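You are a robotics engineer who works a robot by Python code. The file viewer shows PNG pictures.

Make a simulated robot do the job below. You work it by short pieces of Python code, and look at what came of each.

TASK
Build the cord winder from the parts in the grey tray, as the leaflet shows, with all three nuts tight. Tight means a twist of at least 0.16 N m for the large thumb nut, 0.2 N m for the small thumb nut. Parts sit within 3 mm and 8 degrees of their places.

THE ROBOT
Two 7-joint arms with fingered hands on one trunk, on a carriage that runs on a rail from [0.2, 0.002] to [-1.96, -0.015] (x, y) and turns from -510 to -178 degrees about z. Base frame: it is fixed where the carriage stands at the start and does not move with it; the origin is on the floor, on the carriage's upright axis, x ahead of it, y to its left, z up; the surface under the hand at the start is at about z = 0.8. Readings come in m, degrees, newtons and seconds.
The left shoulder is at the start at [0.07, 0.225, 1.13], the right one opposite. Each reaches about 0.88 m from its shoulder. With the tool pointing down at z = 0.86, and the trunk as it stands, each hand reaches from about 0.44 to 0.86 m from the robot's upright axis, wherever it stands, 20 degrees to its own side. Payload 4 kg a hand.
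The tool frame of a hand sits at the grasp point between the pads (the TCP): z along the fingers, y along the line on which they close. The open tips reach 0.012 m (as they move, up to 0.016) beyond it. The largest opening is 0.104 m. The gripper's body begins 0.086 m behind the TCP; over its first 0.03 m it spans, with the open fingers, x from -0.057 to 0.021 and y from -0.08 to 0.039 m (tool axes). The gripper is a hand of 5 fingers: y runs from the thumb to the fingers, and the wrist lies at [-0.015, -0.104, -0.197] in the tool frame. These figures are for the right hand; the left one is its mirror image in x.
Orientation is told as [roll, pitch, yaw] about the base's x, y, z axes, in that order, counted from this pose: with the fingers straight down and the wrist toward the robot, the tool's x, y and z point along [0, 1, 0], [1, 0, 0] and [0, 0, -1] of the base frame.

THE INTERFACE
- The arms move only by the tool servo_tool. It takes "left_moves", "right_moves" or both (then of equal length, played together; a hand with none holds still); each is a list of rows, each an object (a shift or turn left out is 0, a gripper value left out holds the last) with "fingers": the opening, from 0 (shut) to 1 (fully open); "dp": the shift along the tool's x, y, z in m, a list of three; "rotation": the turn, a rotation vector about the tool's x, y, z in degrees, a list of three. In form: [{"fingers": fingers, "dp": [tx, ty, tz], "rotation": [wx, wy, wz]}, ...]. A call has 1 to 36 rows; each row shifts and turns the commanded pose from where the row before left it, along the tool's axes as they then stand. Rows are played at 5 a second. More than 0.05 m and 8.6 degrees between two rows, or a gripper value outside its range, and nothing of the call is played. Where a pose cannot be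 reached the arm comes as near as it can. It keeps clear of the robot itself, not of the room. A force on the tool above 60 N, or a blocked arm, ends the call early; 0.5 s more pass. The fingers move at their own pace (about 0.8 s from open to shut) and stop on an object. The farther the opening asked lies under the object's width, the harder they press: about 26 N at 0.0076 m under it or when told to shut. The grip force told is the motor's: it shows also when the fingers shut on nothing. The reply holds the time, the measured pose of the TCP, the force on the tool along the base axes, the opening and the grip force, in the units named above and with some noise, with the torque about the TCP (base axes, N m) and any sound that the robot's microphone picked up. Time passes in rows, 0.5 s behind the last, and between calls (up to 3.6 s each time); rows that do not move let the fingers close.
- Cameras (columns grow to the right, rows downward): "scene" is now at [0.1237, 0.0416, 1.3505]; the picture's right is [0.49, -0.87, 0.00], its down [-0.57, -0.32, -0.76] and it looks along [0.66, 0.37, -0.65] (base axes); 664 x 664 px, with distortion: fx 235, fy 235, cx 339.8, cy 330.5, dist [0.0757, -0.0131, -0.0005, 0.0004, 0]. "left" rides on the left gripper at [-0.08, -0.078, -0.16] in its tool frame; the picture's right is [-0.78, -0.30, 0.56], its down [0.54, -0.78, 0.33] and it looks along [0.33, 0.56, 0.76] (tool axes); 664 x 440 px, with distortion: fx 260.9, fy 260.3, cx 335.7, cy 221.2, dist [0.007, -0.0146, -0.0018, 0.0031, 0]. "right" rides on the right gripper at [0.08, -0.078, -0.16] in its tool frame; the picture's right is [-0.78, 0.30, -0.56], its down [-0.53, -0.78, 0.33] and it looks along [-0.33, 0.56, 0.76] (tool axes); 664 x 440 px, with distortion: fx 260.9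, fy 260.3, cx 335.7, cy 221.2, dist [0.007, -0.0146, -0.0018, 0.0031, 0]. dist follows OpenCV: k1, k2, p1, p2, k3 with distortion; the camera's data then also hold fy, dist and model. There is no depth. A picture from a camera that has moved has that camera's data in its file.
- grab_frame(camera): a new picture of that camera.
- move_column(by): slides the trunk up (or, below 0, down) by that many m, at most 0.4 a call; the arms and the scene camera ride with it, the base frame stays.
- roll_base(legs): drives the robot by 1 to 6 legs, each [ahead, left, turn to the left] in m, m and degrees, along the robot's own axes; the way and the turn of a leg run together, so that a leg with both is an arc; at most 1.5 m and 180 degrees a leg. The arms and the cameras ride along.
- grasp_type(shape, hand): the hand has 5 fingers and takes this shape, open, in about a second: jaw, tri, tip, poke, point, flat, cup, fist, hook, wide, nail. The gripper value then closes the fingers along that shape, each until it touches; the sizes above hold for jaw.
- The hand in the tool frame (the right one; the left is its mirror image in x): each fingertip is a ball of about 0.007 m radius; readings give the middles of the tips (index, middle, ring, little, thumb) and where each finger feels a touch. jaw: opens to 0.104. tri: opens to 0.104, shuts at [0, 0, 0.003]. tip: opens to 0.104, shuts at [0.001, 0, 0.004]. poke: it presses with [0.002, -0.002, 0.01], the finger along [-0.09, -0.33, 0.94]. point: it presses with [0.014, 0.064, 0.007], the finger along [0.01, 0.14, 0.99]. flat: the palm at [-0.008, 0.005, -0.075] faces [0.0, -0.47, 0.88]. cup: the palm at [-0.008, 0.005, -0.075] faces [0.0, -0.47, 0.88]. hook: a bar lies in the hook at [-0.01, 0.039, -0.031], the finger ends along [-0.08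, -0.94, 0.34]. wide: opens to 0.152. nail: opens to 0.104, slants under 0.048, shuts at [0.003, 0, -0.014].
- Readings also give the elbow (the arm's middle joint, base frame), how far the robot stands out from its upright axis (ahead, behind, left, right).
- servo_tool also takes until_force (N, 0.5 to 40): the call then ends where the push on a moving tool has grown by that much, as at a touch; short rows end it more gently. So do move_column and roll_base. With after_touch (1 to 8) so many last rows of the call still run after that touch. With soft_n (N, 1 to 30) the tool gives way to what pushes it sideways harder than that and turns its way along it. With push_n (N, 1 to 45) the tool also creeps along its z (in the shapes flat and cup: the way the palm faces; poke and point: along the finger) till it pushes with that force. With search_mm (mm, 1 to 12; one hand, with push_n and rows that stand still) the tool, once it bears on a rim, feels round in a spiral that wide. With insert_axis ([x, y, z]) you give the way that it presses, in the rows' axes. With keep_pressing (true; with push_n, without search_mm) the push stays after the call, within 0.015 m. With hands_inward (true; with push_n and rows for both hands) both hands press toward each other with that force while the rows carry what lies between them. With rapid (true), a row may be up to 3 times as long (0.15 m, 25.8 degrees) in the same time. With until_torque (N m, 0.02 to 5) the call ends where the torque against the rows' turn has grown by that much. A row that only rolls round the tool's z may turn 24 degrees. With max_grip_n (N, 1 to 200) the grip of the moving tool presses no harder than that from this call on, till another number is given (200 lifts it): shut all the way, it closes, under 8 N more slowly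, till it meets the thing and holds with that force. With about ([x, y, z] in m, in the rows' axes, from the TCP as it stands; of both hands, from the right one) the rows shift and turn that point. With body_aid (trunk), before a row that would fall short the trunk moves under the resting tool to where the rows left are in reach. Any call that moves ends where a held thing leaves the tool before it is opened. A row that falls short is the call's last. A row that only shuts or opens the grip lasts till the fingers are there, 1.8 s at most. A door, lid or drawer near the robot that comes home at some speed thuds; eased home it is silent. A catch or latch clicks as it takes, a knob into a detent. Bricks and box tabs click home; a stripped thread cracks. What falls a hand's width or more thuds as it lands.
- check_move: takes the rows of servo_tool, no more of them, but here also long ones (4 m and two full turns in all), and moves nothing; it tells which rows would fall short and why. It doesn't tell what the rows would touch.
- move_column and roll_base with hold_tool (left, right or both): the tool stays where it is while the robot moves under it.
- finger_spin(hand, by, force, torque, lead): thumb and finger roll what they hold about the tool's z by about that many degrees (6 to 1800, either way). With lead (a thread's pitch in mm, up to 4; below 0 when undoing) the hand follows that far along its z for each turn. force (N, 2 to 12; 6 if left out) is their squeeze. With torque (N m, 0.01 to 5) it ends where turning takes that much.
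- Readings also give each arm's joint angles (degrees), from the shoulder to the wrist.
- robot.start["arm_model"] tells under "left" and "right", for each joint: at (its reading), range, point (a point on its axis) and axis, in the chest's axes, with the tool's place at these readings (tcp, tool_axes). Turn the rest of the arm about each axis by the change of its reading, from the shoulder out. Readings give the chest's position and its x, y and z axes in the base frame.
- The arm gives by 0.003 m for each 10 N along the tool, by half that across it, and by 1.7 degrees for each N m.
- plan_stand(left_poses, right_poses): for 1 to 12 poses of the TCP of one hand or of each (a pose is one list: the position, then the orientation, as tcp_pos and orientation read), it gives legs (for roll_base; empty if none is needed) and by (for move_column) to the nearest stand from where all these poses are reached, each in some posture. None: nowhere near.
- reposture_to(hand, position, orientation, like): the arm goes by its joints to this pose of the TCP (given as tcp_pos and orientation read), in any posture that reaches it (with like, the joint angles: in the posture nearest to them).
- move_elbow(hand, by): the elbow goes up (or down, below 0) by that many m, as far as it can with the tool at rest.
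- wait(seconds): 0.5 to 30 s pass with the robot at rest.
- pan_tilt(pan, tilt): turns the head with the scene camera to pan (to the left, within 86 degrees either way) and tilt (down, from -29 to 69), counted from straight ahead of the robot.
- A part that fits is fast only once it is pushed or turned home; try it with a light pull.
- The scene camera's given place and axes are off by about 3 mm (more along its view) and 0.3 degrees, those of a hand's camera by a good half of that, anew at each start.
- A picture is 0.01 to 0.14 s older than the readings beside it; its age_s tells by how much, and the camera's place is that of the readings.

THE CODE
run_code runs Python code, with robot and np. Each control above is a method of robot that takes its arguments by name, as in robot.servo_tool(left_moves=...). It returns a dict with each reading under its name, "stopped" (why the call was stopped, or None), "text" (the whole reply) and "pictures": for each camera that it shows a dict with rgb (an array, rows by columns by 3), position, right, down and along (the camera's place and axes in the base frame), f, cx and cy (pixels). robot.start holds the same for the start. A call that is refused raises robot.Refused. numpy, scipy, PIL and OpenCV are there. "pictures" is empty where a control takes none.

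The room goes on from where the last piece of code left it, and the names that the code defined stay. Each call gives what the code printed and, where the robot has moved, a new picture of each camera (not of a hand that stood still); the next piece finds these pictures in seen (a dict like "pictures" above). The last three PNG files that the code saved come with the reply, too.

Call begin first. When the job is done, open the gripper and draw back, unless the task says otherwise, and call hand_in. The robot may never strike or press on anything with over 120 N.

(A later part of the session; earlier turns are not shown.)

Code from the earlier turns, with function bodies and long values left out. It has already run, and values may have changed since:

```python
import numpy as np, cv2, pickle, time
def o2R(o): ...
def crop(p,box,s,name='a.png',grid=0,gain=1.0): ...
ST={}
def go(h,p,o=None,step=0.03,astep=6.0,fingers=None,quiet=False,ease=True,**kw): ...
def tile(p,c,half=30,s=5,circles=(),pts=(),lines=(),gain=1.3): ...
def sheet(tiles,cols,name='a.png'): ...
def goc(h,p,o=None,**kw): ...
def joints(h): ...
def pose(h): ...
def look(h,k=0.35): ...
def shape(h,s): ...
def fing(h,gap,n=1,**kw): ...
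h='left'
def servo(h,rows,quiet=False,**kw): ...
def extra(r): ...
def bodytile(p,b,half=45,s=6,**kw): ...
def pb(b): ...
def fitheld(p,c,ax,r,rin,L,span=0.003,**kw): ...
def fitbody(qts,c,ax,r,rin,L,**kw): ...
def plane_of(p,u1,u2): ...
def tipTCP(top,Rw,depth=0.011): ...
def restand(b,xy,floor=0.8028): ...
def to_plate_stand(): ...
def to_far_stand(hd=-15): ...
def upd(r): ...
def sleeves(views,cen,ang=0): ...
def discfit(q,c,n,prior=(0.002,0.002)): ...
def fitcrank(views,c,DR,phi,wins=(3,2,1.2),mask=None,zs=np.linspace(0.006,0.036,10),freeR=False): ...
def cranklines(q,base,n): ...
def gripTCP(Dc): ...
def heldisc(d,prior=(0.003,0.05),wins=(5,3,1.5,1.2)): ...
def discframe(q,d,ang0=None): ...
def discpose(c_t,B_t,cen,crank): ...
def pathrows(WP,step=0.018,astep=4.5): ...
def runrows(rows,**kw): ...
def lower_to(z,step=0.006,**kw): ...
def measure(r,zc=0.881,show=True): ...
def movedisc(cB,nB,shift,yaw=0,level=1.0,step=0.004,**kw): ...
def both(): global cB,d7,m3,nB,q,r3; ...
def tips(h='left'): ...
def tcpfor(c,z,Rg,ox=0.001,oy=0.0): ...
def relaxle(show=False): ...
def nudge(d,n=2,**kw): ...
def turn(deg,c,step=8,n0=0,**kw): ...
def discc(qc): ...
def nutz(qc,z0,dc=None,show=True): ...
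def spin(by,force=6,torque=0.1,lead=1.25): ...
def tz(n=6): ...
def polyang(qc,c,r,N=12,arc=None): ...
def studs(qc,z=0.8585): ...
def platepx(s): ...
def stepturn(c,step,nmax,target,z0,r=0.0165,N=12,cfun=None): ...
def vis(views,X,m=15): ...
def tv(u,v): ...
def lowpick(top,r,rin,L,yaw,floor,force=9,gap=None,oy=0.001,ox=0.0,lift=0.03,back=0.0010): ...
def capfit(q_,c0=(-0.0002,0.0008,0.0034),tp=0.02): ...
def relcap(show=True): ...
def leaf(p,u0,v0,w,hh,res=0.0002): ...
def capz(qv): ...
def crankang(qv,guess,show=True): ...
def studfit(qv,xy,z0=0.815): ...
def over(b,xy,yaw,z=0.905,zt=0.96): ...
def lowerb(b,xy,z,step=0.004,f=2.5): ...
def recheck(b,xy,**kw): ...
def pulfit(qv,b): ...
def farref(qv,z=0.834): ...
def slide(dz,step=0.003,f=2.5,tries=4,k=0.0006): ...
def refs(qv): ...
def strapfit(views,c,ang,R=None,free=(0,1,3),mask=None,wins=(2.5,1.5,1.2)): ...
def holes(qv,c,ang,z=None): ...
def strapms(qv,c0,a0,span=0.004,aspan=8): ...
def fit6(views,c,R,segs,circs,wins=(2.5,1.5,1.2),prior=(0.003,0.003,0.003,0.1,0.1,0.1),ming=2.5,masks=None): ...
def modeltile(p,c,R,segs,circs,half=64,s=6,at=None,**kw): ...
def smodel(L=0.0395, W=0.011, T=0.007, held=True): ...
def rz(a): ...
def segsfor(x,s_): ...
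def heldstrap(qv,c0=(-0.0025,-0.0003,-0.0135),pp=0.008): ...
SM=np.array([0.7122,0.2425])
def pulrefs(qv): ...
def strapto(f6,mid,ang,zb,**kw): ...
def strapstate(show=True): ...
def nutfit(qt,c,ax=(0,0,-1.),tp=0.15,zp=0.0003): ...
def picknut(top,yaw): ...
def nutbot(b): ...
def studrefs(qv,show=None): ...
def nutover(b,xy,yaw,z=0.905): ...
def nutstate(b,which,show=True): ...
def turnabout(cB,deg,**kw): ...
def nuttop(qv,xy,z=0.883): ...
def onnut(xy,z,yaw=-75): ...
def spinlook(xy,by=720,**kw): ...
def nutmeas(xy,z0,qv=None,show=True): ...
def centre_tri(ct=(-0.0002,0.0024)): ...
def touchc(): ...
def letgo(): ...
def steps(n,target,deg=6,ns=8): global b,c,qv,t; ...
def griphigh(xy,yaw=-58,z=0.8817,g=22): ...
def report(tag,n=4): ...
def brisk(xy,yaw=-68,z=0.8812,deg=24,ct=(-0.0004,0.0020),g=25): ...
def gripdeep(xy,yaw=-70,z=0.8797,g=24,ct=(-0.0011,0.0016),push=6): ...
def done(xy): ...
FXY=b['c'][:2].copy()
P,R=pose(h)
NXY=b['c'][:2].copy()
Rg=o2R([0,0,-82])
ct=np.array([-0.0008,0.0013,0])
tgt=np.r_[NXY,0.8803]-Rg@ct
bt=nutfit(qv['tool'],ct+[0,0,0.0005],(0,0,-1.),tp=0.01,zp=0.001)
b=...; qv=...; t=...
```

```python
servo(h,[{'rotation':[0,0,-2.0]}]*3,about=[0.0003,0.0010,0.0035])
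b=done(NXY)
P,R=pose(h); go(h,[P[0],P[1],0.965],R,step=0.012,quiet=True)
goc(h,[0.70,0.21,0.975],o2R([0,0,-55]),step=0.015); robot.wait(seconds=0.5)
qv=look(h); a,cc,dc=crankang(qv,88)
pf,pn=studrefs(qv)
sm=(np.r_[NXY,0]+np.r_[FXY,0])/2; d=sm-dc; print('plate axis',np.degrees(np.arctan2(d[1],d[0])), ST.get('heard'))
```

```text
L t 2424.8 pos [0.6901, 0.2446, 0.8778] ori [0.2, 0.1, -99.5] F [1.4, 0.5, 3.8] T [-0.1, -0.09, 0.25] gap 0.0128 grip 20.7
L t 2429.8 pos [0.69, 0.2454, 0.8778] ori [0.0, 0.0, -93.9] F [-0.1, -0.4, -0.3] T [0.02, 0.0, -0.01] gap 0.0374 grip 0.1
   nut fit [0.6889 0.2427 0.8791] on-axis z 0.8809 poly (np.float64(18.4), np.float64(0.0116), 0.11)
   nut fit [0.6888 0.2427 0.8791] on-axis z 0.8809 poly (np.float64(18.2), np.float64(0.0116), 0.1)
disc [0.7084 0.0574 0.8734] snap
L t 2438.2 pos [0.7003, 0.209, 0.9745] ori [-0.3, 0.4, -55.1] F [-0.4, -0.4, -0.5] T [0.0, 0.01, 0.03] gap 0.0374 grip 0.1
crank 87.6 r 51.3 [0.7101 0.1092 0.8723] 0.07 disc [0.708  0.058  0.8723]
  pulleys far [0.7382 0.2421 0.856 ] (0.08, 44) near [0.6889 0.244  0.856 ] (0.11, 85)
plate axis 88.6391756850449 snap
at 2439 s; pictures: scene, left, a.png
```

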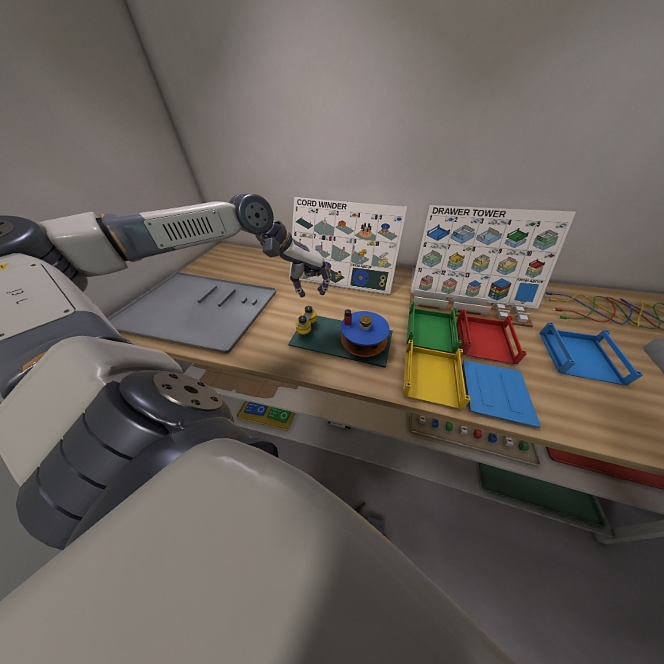

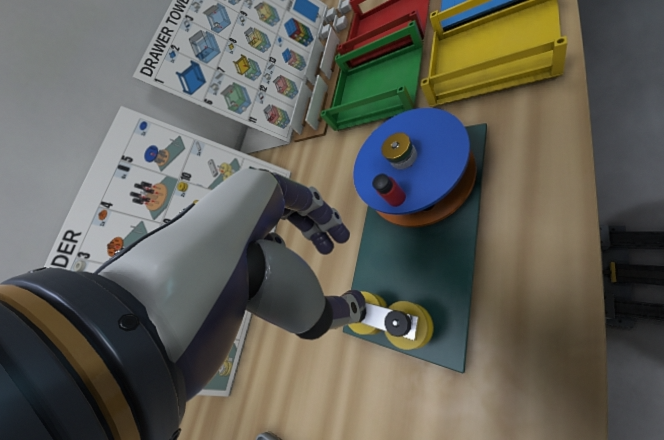

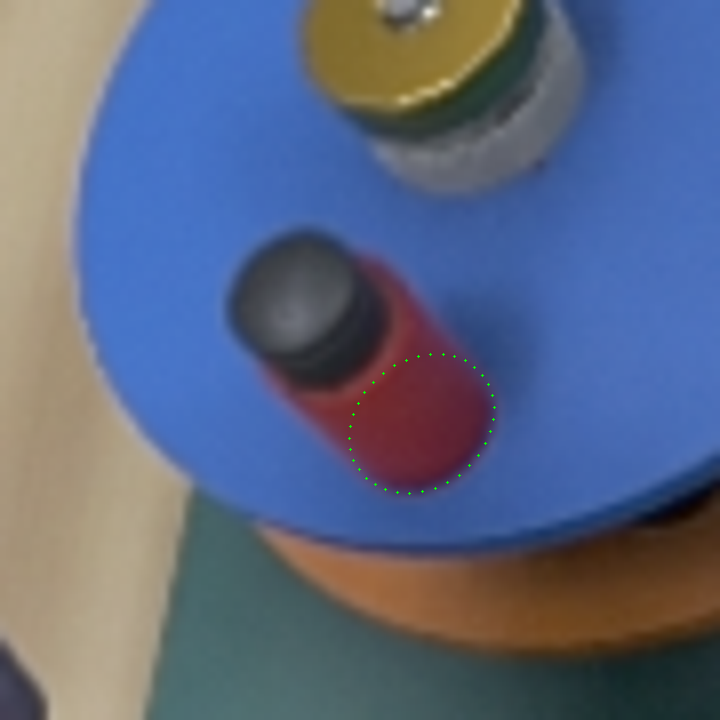

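```python
from PIL import Image
goc(h,[0.80,0.36,1.00],o2R([0,0,-20]),step=0.025); robot.wait(seconds=0.5); joints(h)
q1=look(h); Image.fromarray(q1['rgb']).resize((1328,880),Image.BICUBIC).save('c.png')
goc(h,[0.66,0.50,0.97],o2R([0,0,35]),step=0.025); robot.wait(seconds=0.5); joints(h)
q2=look(h); Image.fromarray(q2['rgb']).resize((1328,880),Image.BICUBIC).save('b.png')
qs=look('scene'); crop(qs,(90,185,430,385),4,name='a.png',gain=1.4)
```

```text
L t 2441.4 pos [0.8003, 0.3601, 0.9978] ori [-0.3, 0.2, -20.4] F [-0.3, -0.5, 0.5] T [-0.03, -0.01, -0.03] gap 0.0374 grip 0.0
   j [28.3, 94.6, -22.7, 82.8, 96.7, -59.4, -5.1] elbow [0.3964, 0.4798, 1.1591] out [0.554, 2.104, 0.691, 1.087]
L t 2444.8 pos [0.6599, 0.5004, 0.9708] ori [0.1, -0.1, 34.9] F [-0.2, 0.6, -0.2] T [0.0, 0.01, 0.02] gap 0.0374 grip 0.0
   j [27.0, 130.0, -59.6, 107.3, 80.0, -35.9, 68.1] elbow [0.287, 0.4554, 1.3256] out [0.491, 2.104, 0.756, 1.087]
at 2445 s; pictures: scene, left, c.png, b.png, a.png
```

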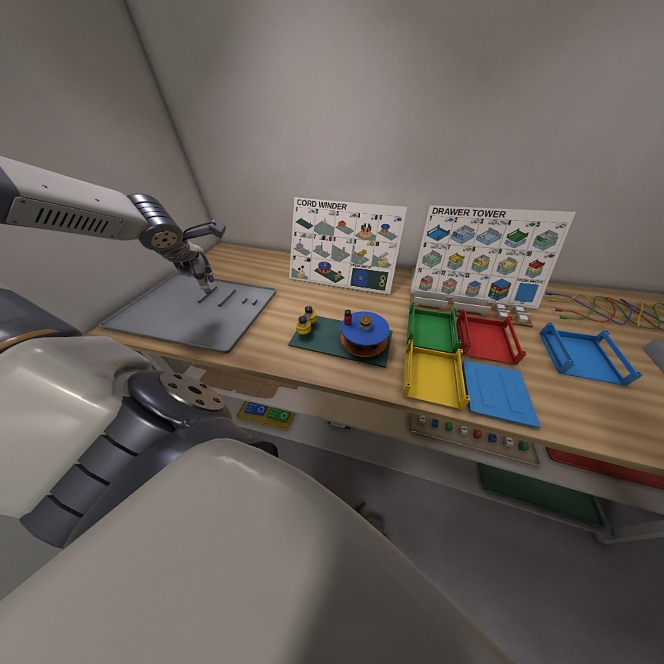

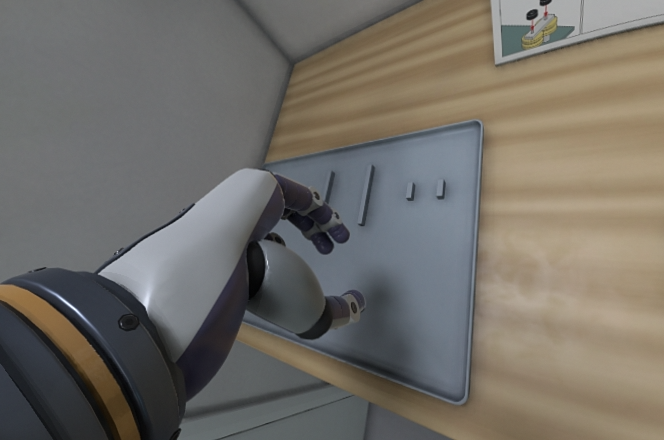

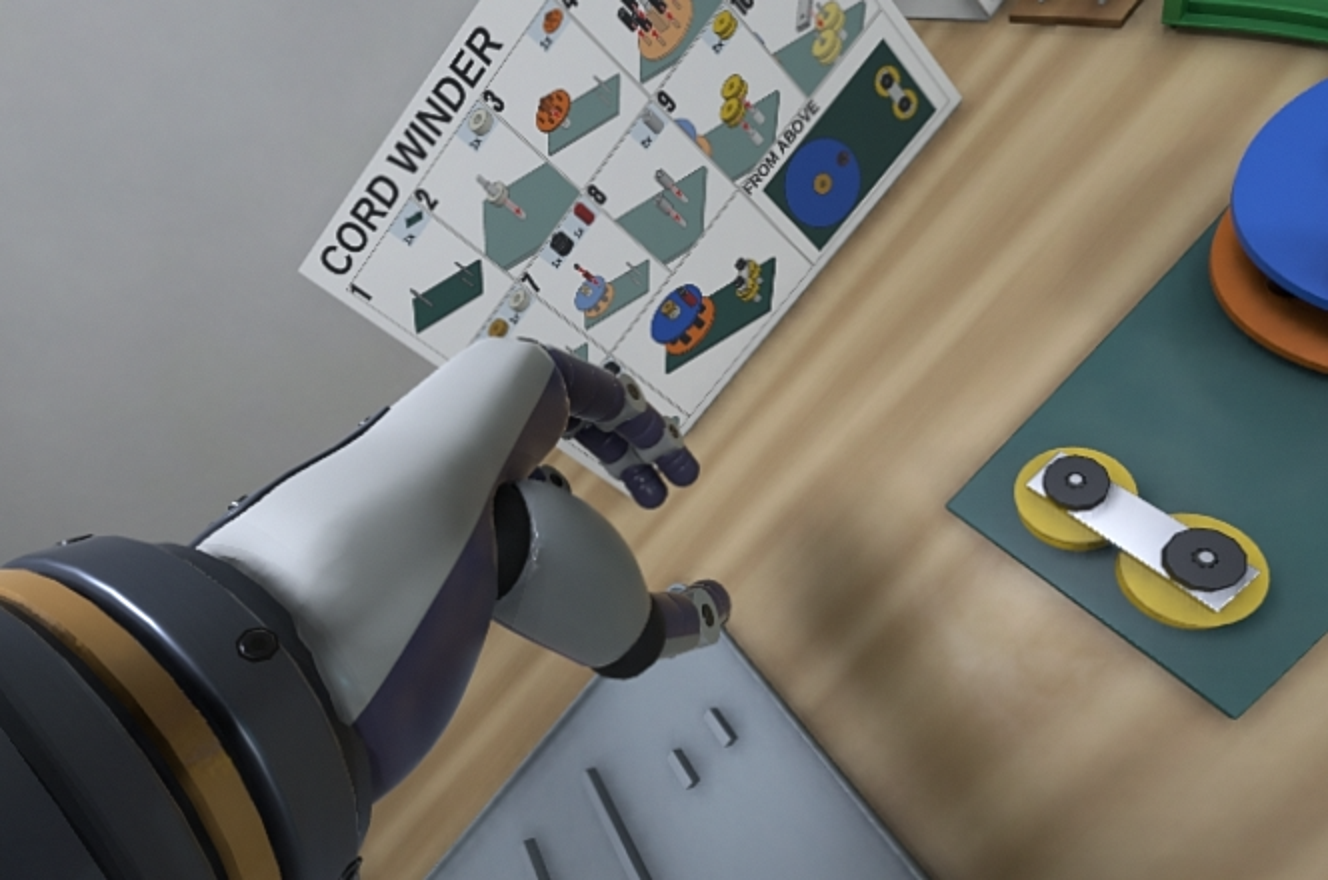

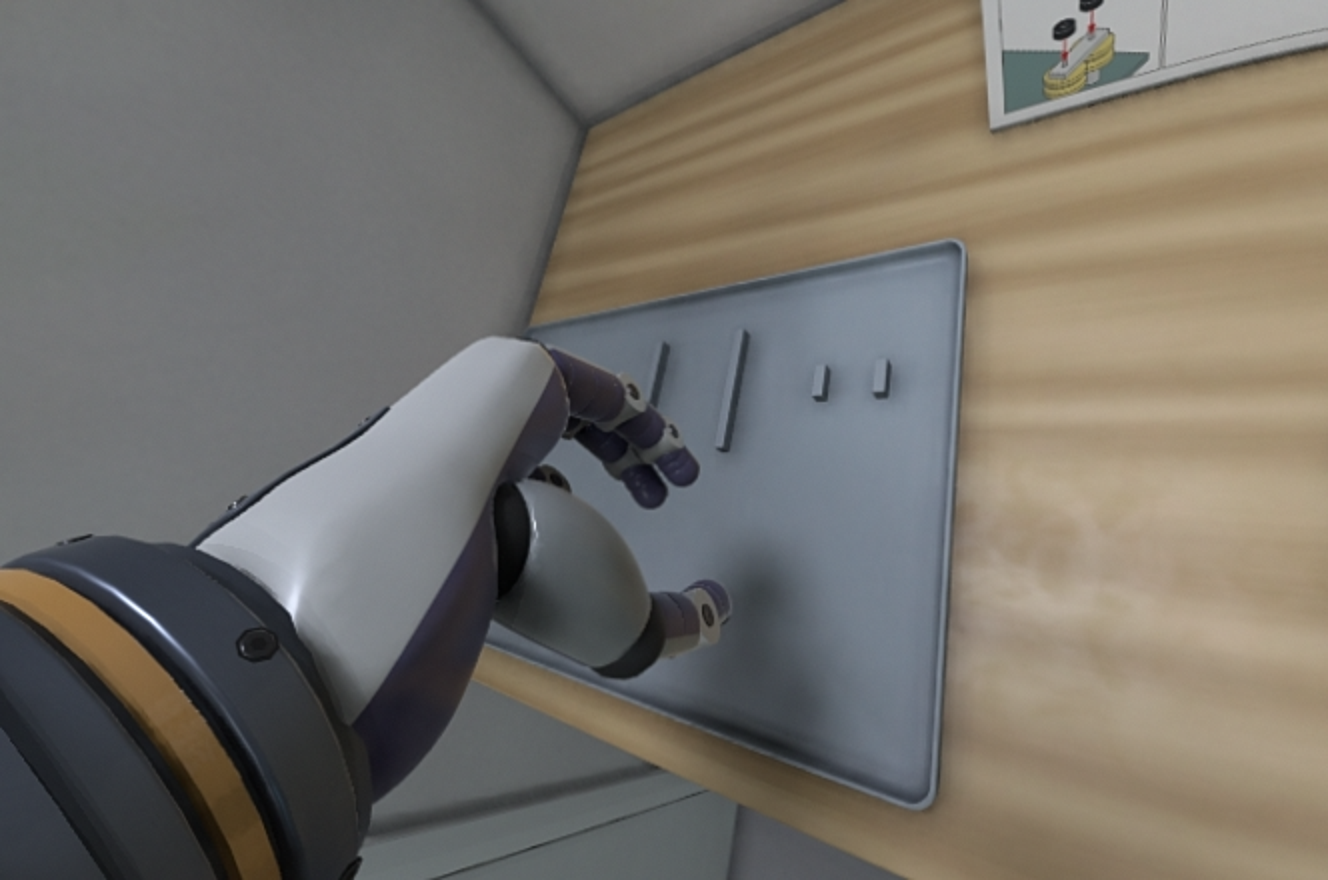

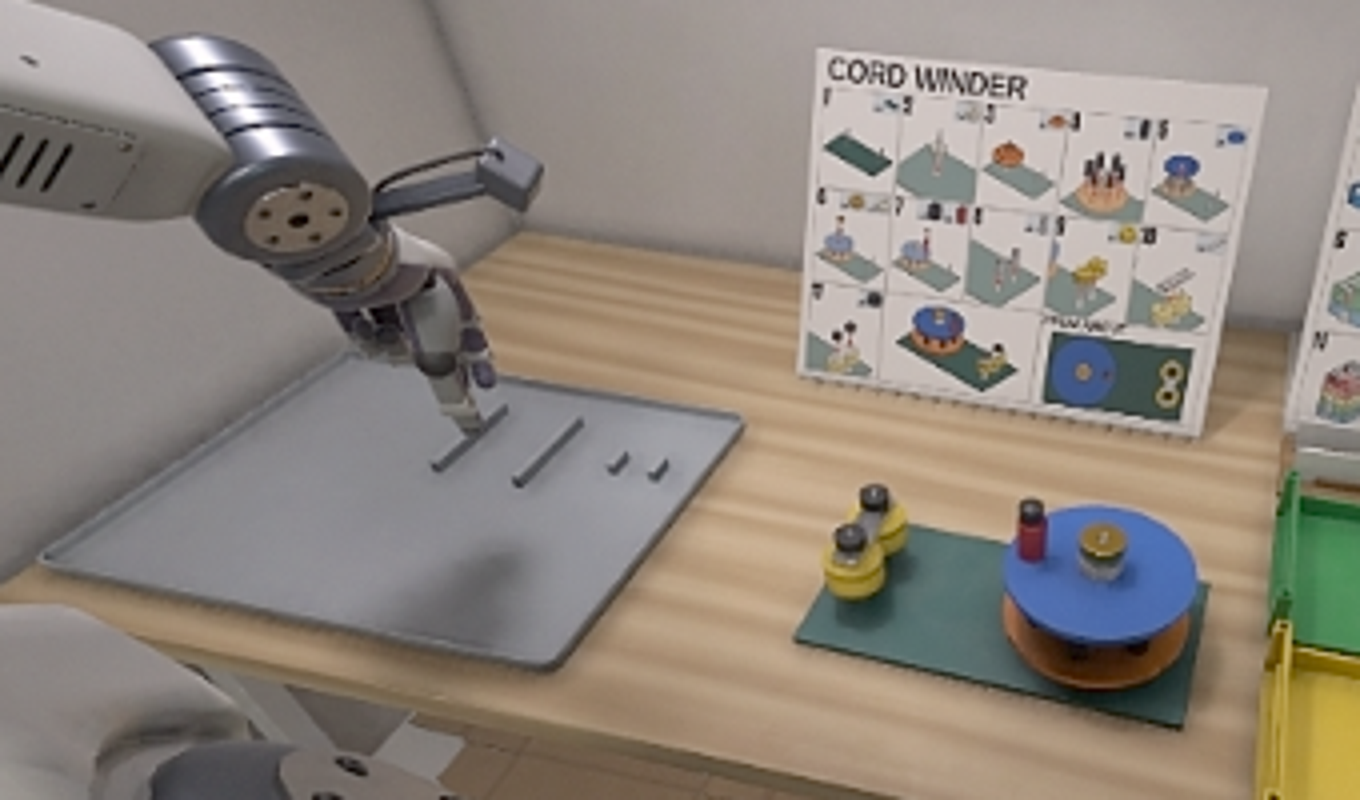

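```python
goc(h,[0.55,0.45,1.05],o2R([0,0,10]),step=0.025); joints(h)
r=upd(robot.servo_tool(left_moves=[{'fingers':1.0}]*4,right_moves=[{'fingers':1.0}]*4))
r=upd(robot.wait(seconds=3))
for s in ('left','right'): print(s,r[s+'_tcp_pos'],r[s+'_finger_gap'],r[s+'_ft_force'])
qs=look('scene'); crop(qs,(260,185,660,440),3,name='a.png',gain=1.4)
```

```text
L t 2447.7 pos [0.5512, 0.4501, 1.0506] ori [0.1, 0.1, 9.8] F [-0.3, 0.0, 0.8] T [-0.01, 0.01, 0.0] gap 0.0374 grip 0.0
   j [65.4, 143.4, -64.5, 122.0, 98.7, -53.1, 21.9] elbow [0.1293, 0.47, 1.2533] out [0.491, 2.104, 0.667, 1.087]
left [0.5514, 0.4501, 1.0505] 0.0972 [0.4, 0.3, -0.4]
right [0.3626, -0.4446, 1.0591] 0.1012 [0.0, 0.2, -0.4]
at 2457 s; pictures: scene, right, left, a.png
```

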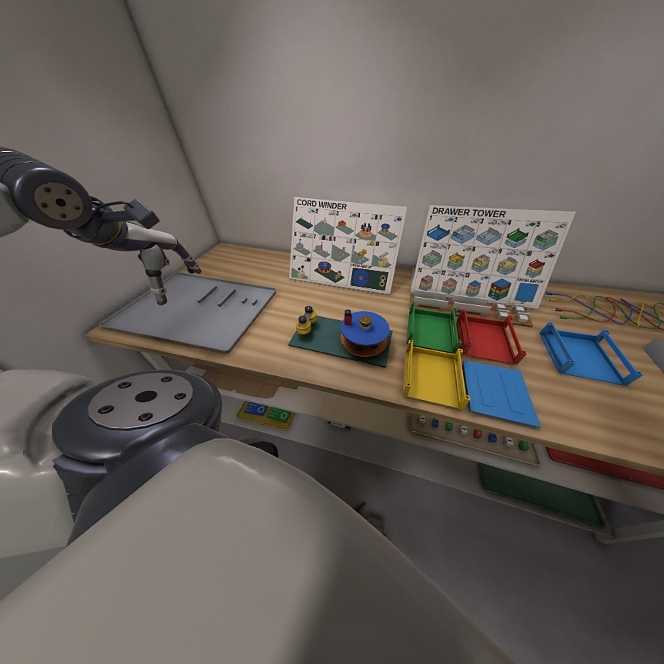

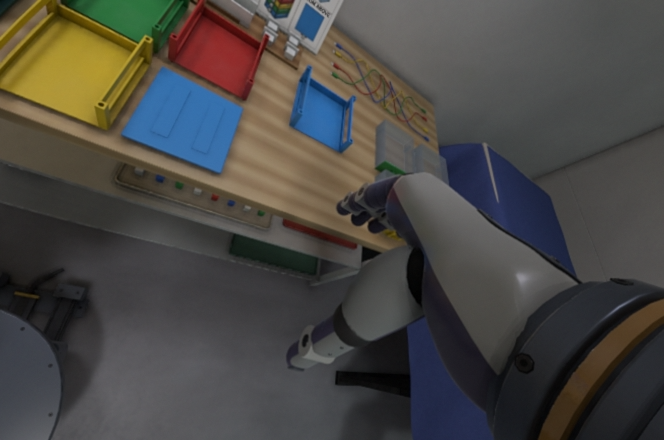

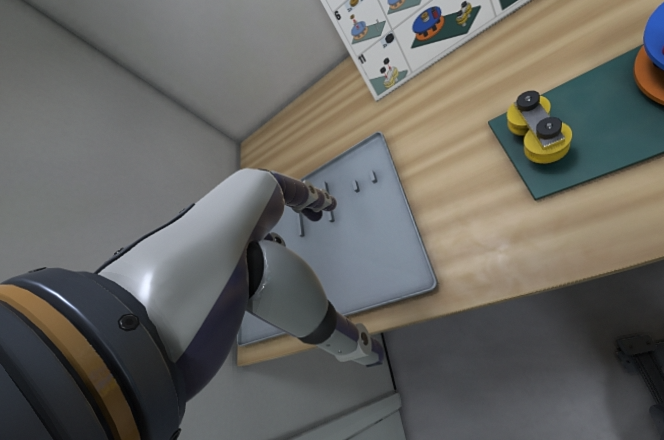

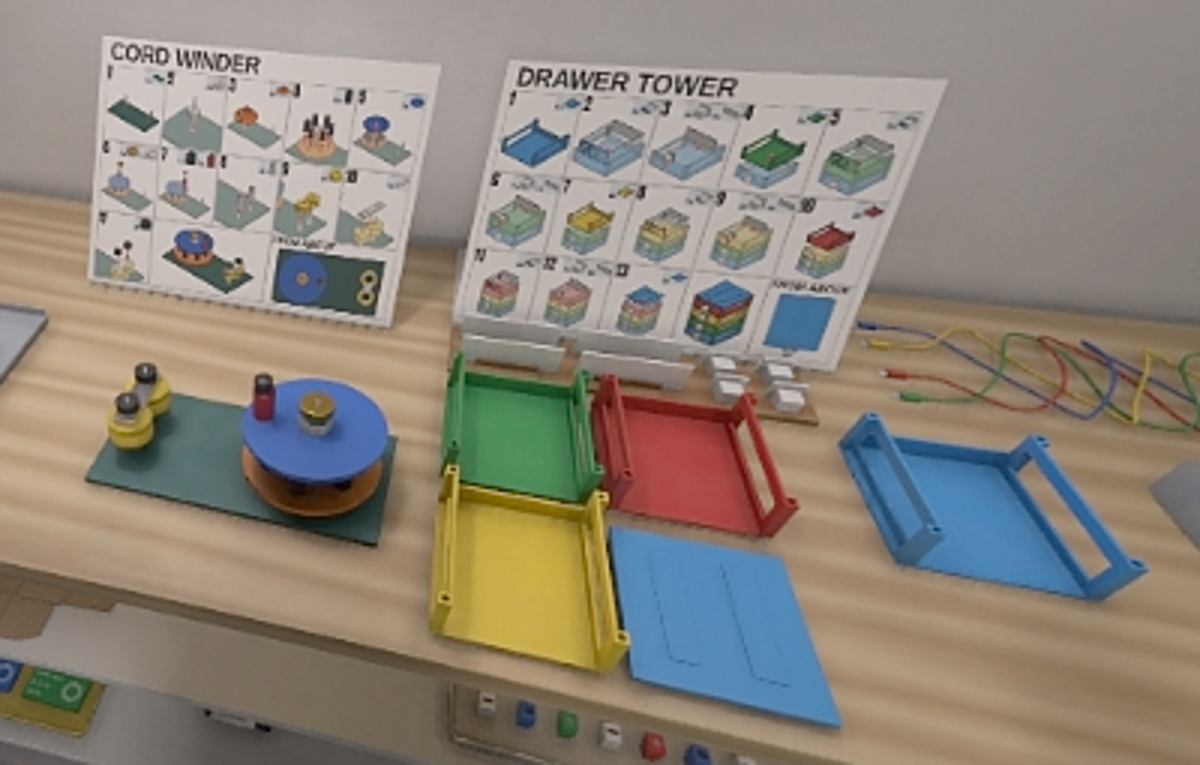

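Request:
hand_in()

```text
Handed in.
```

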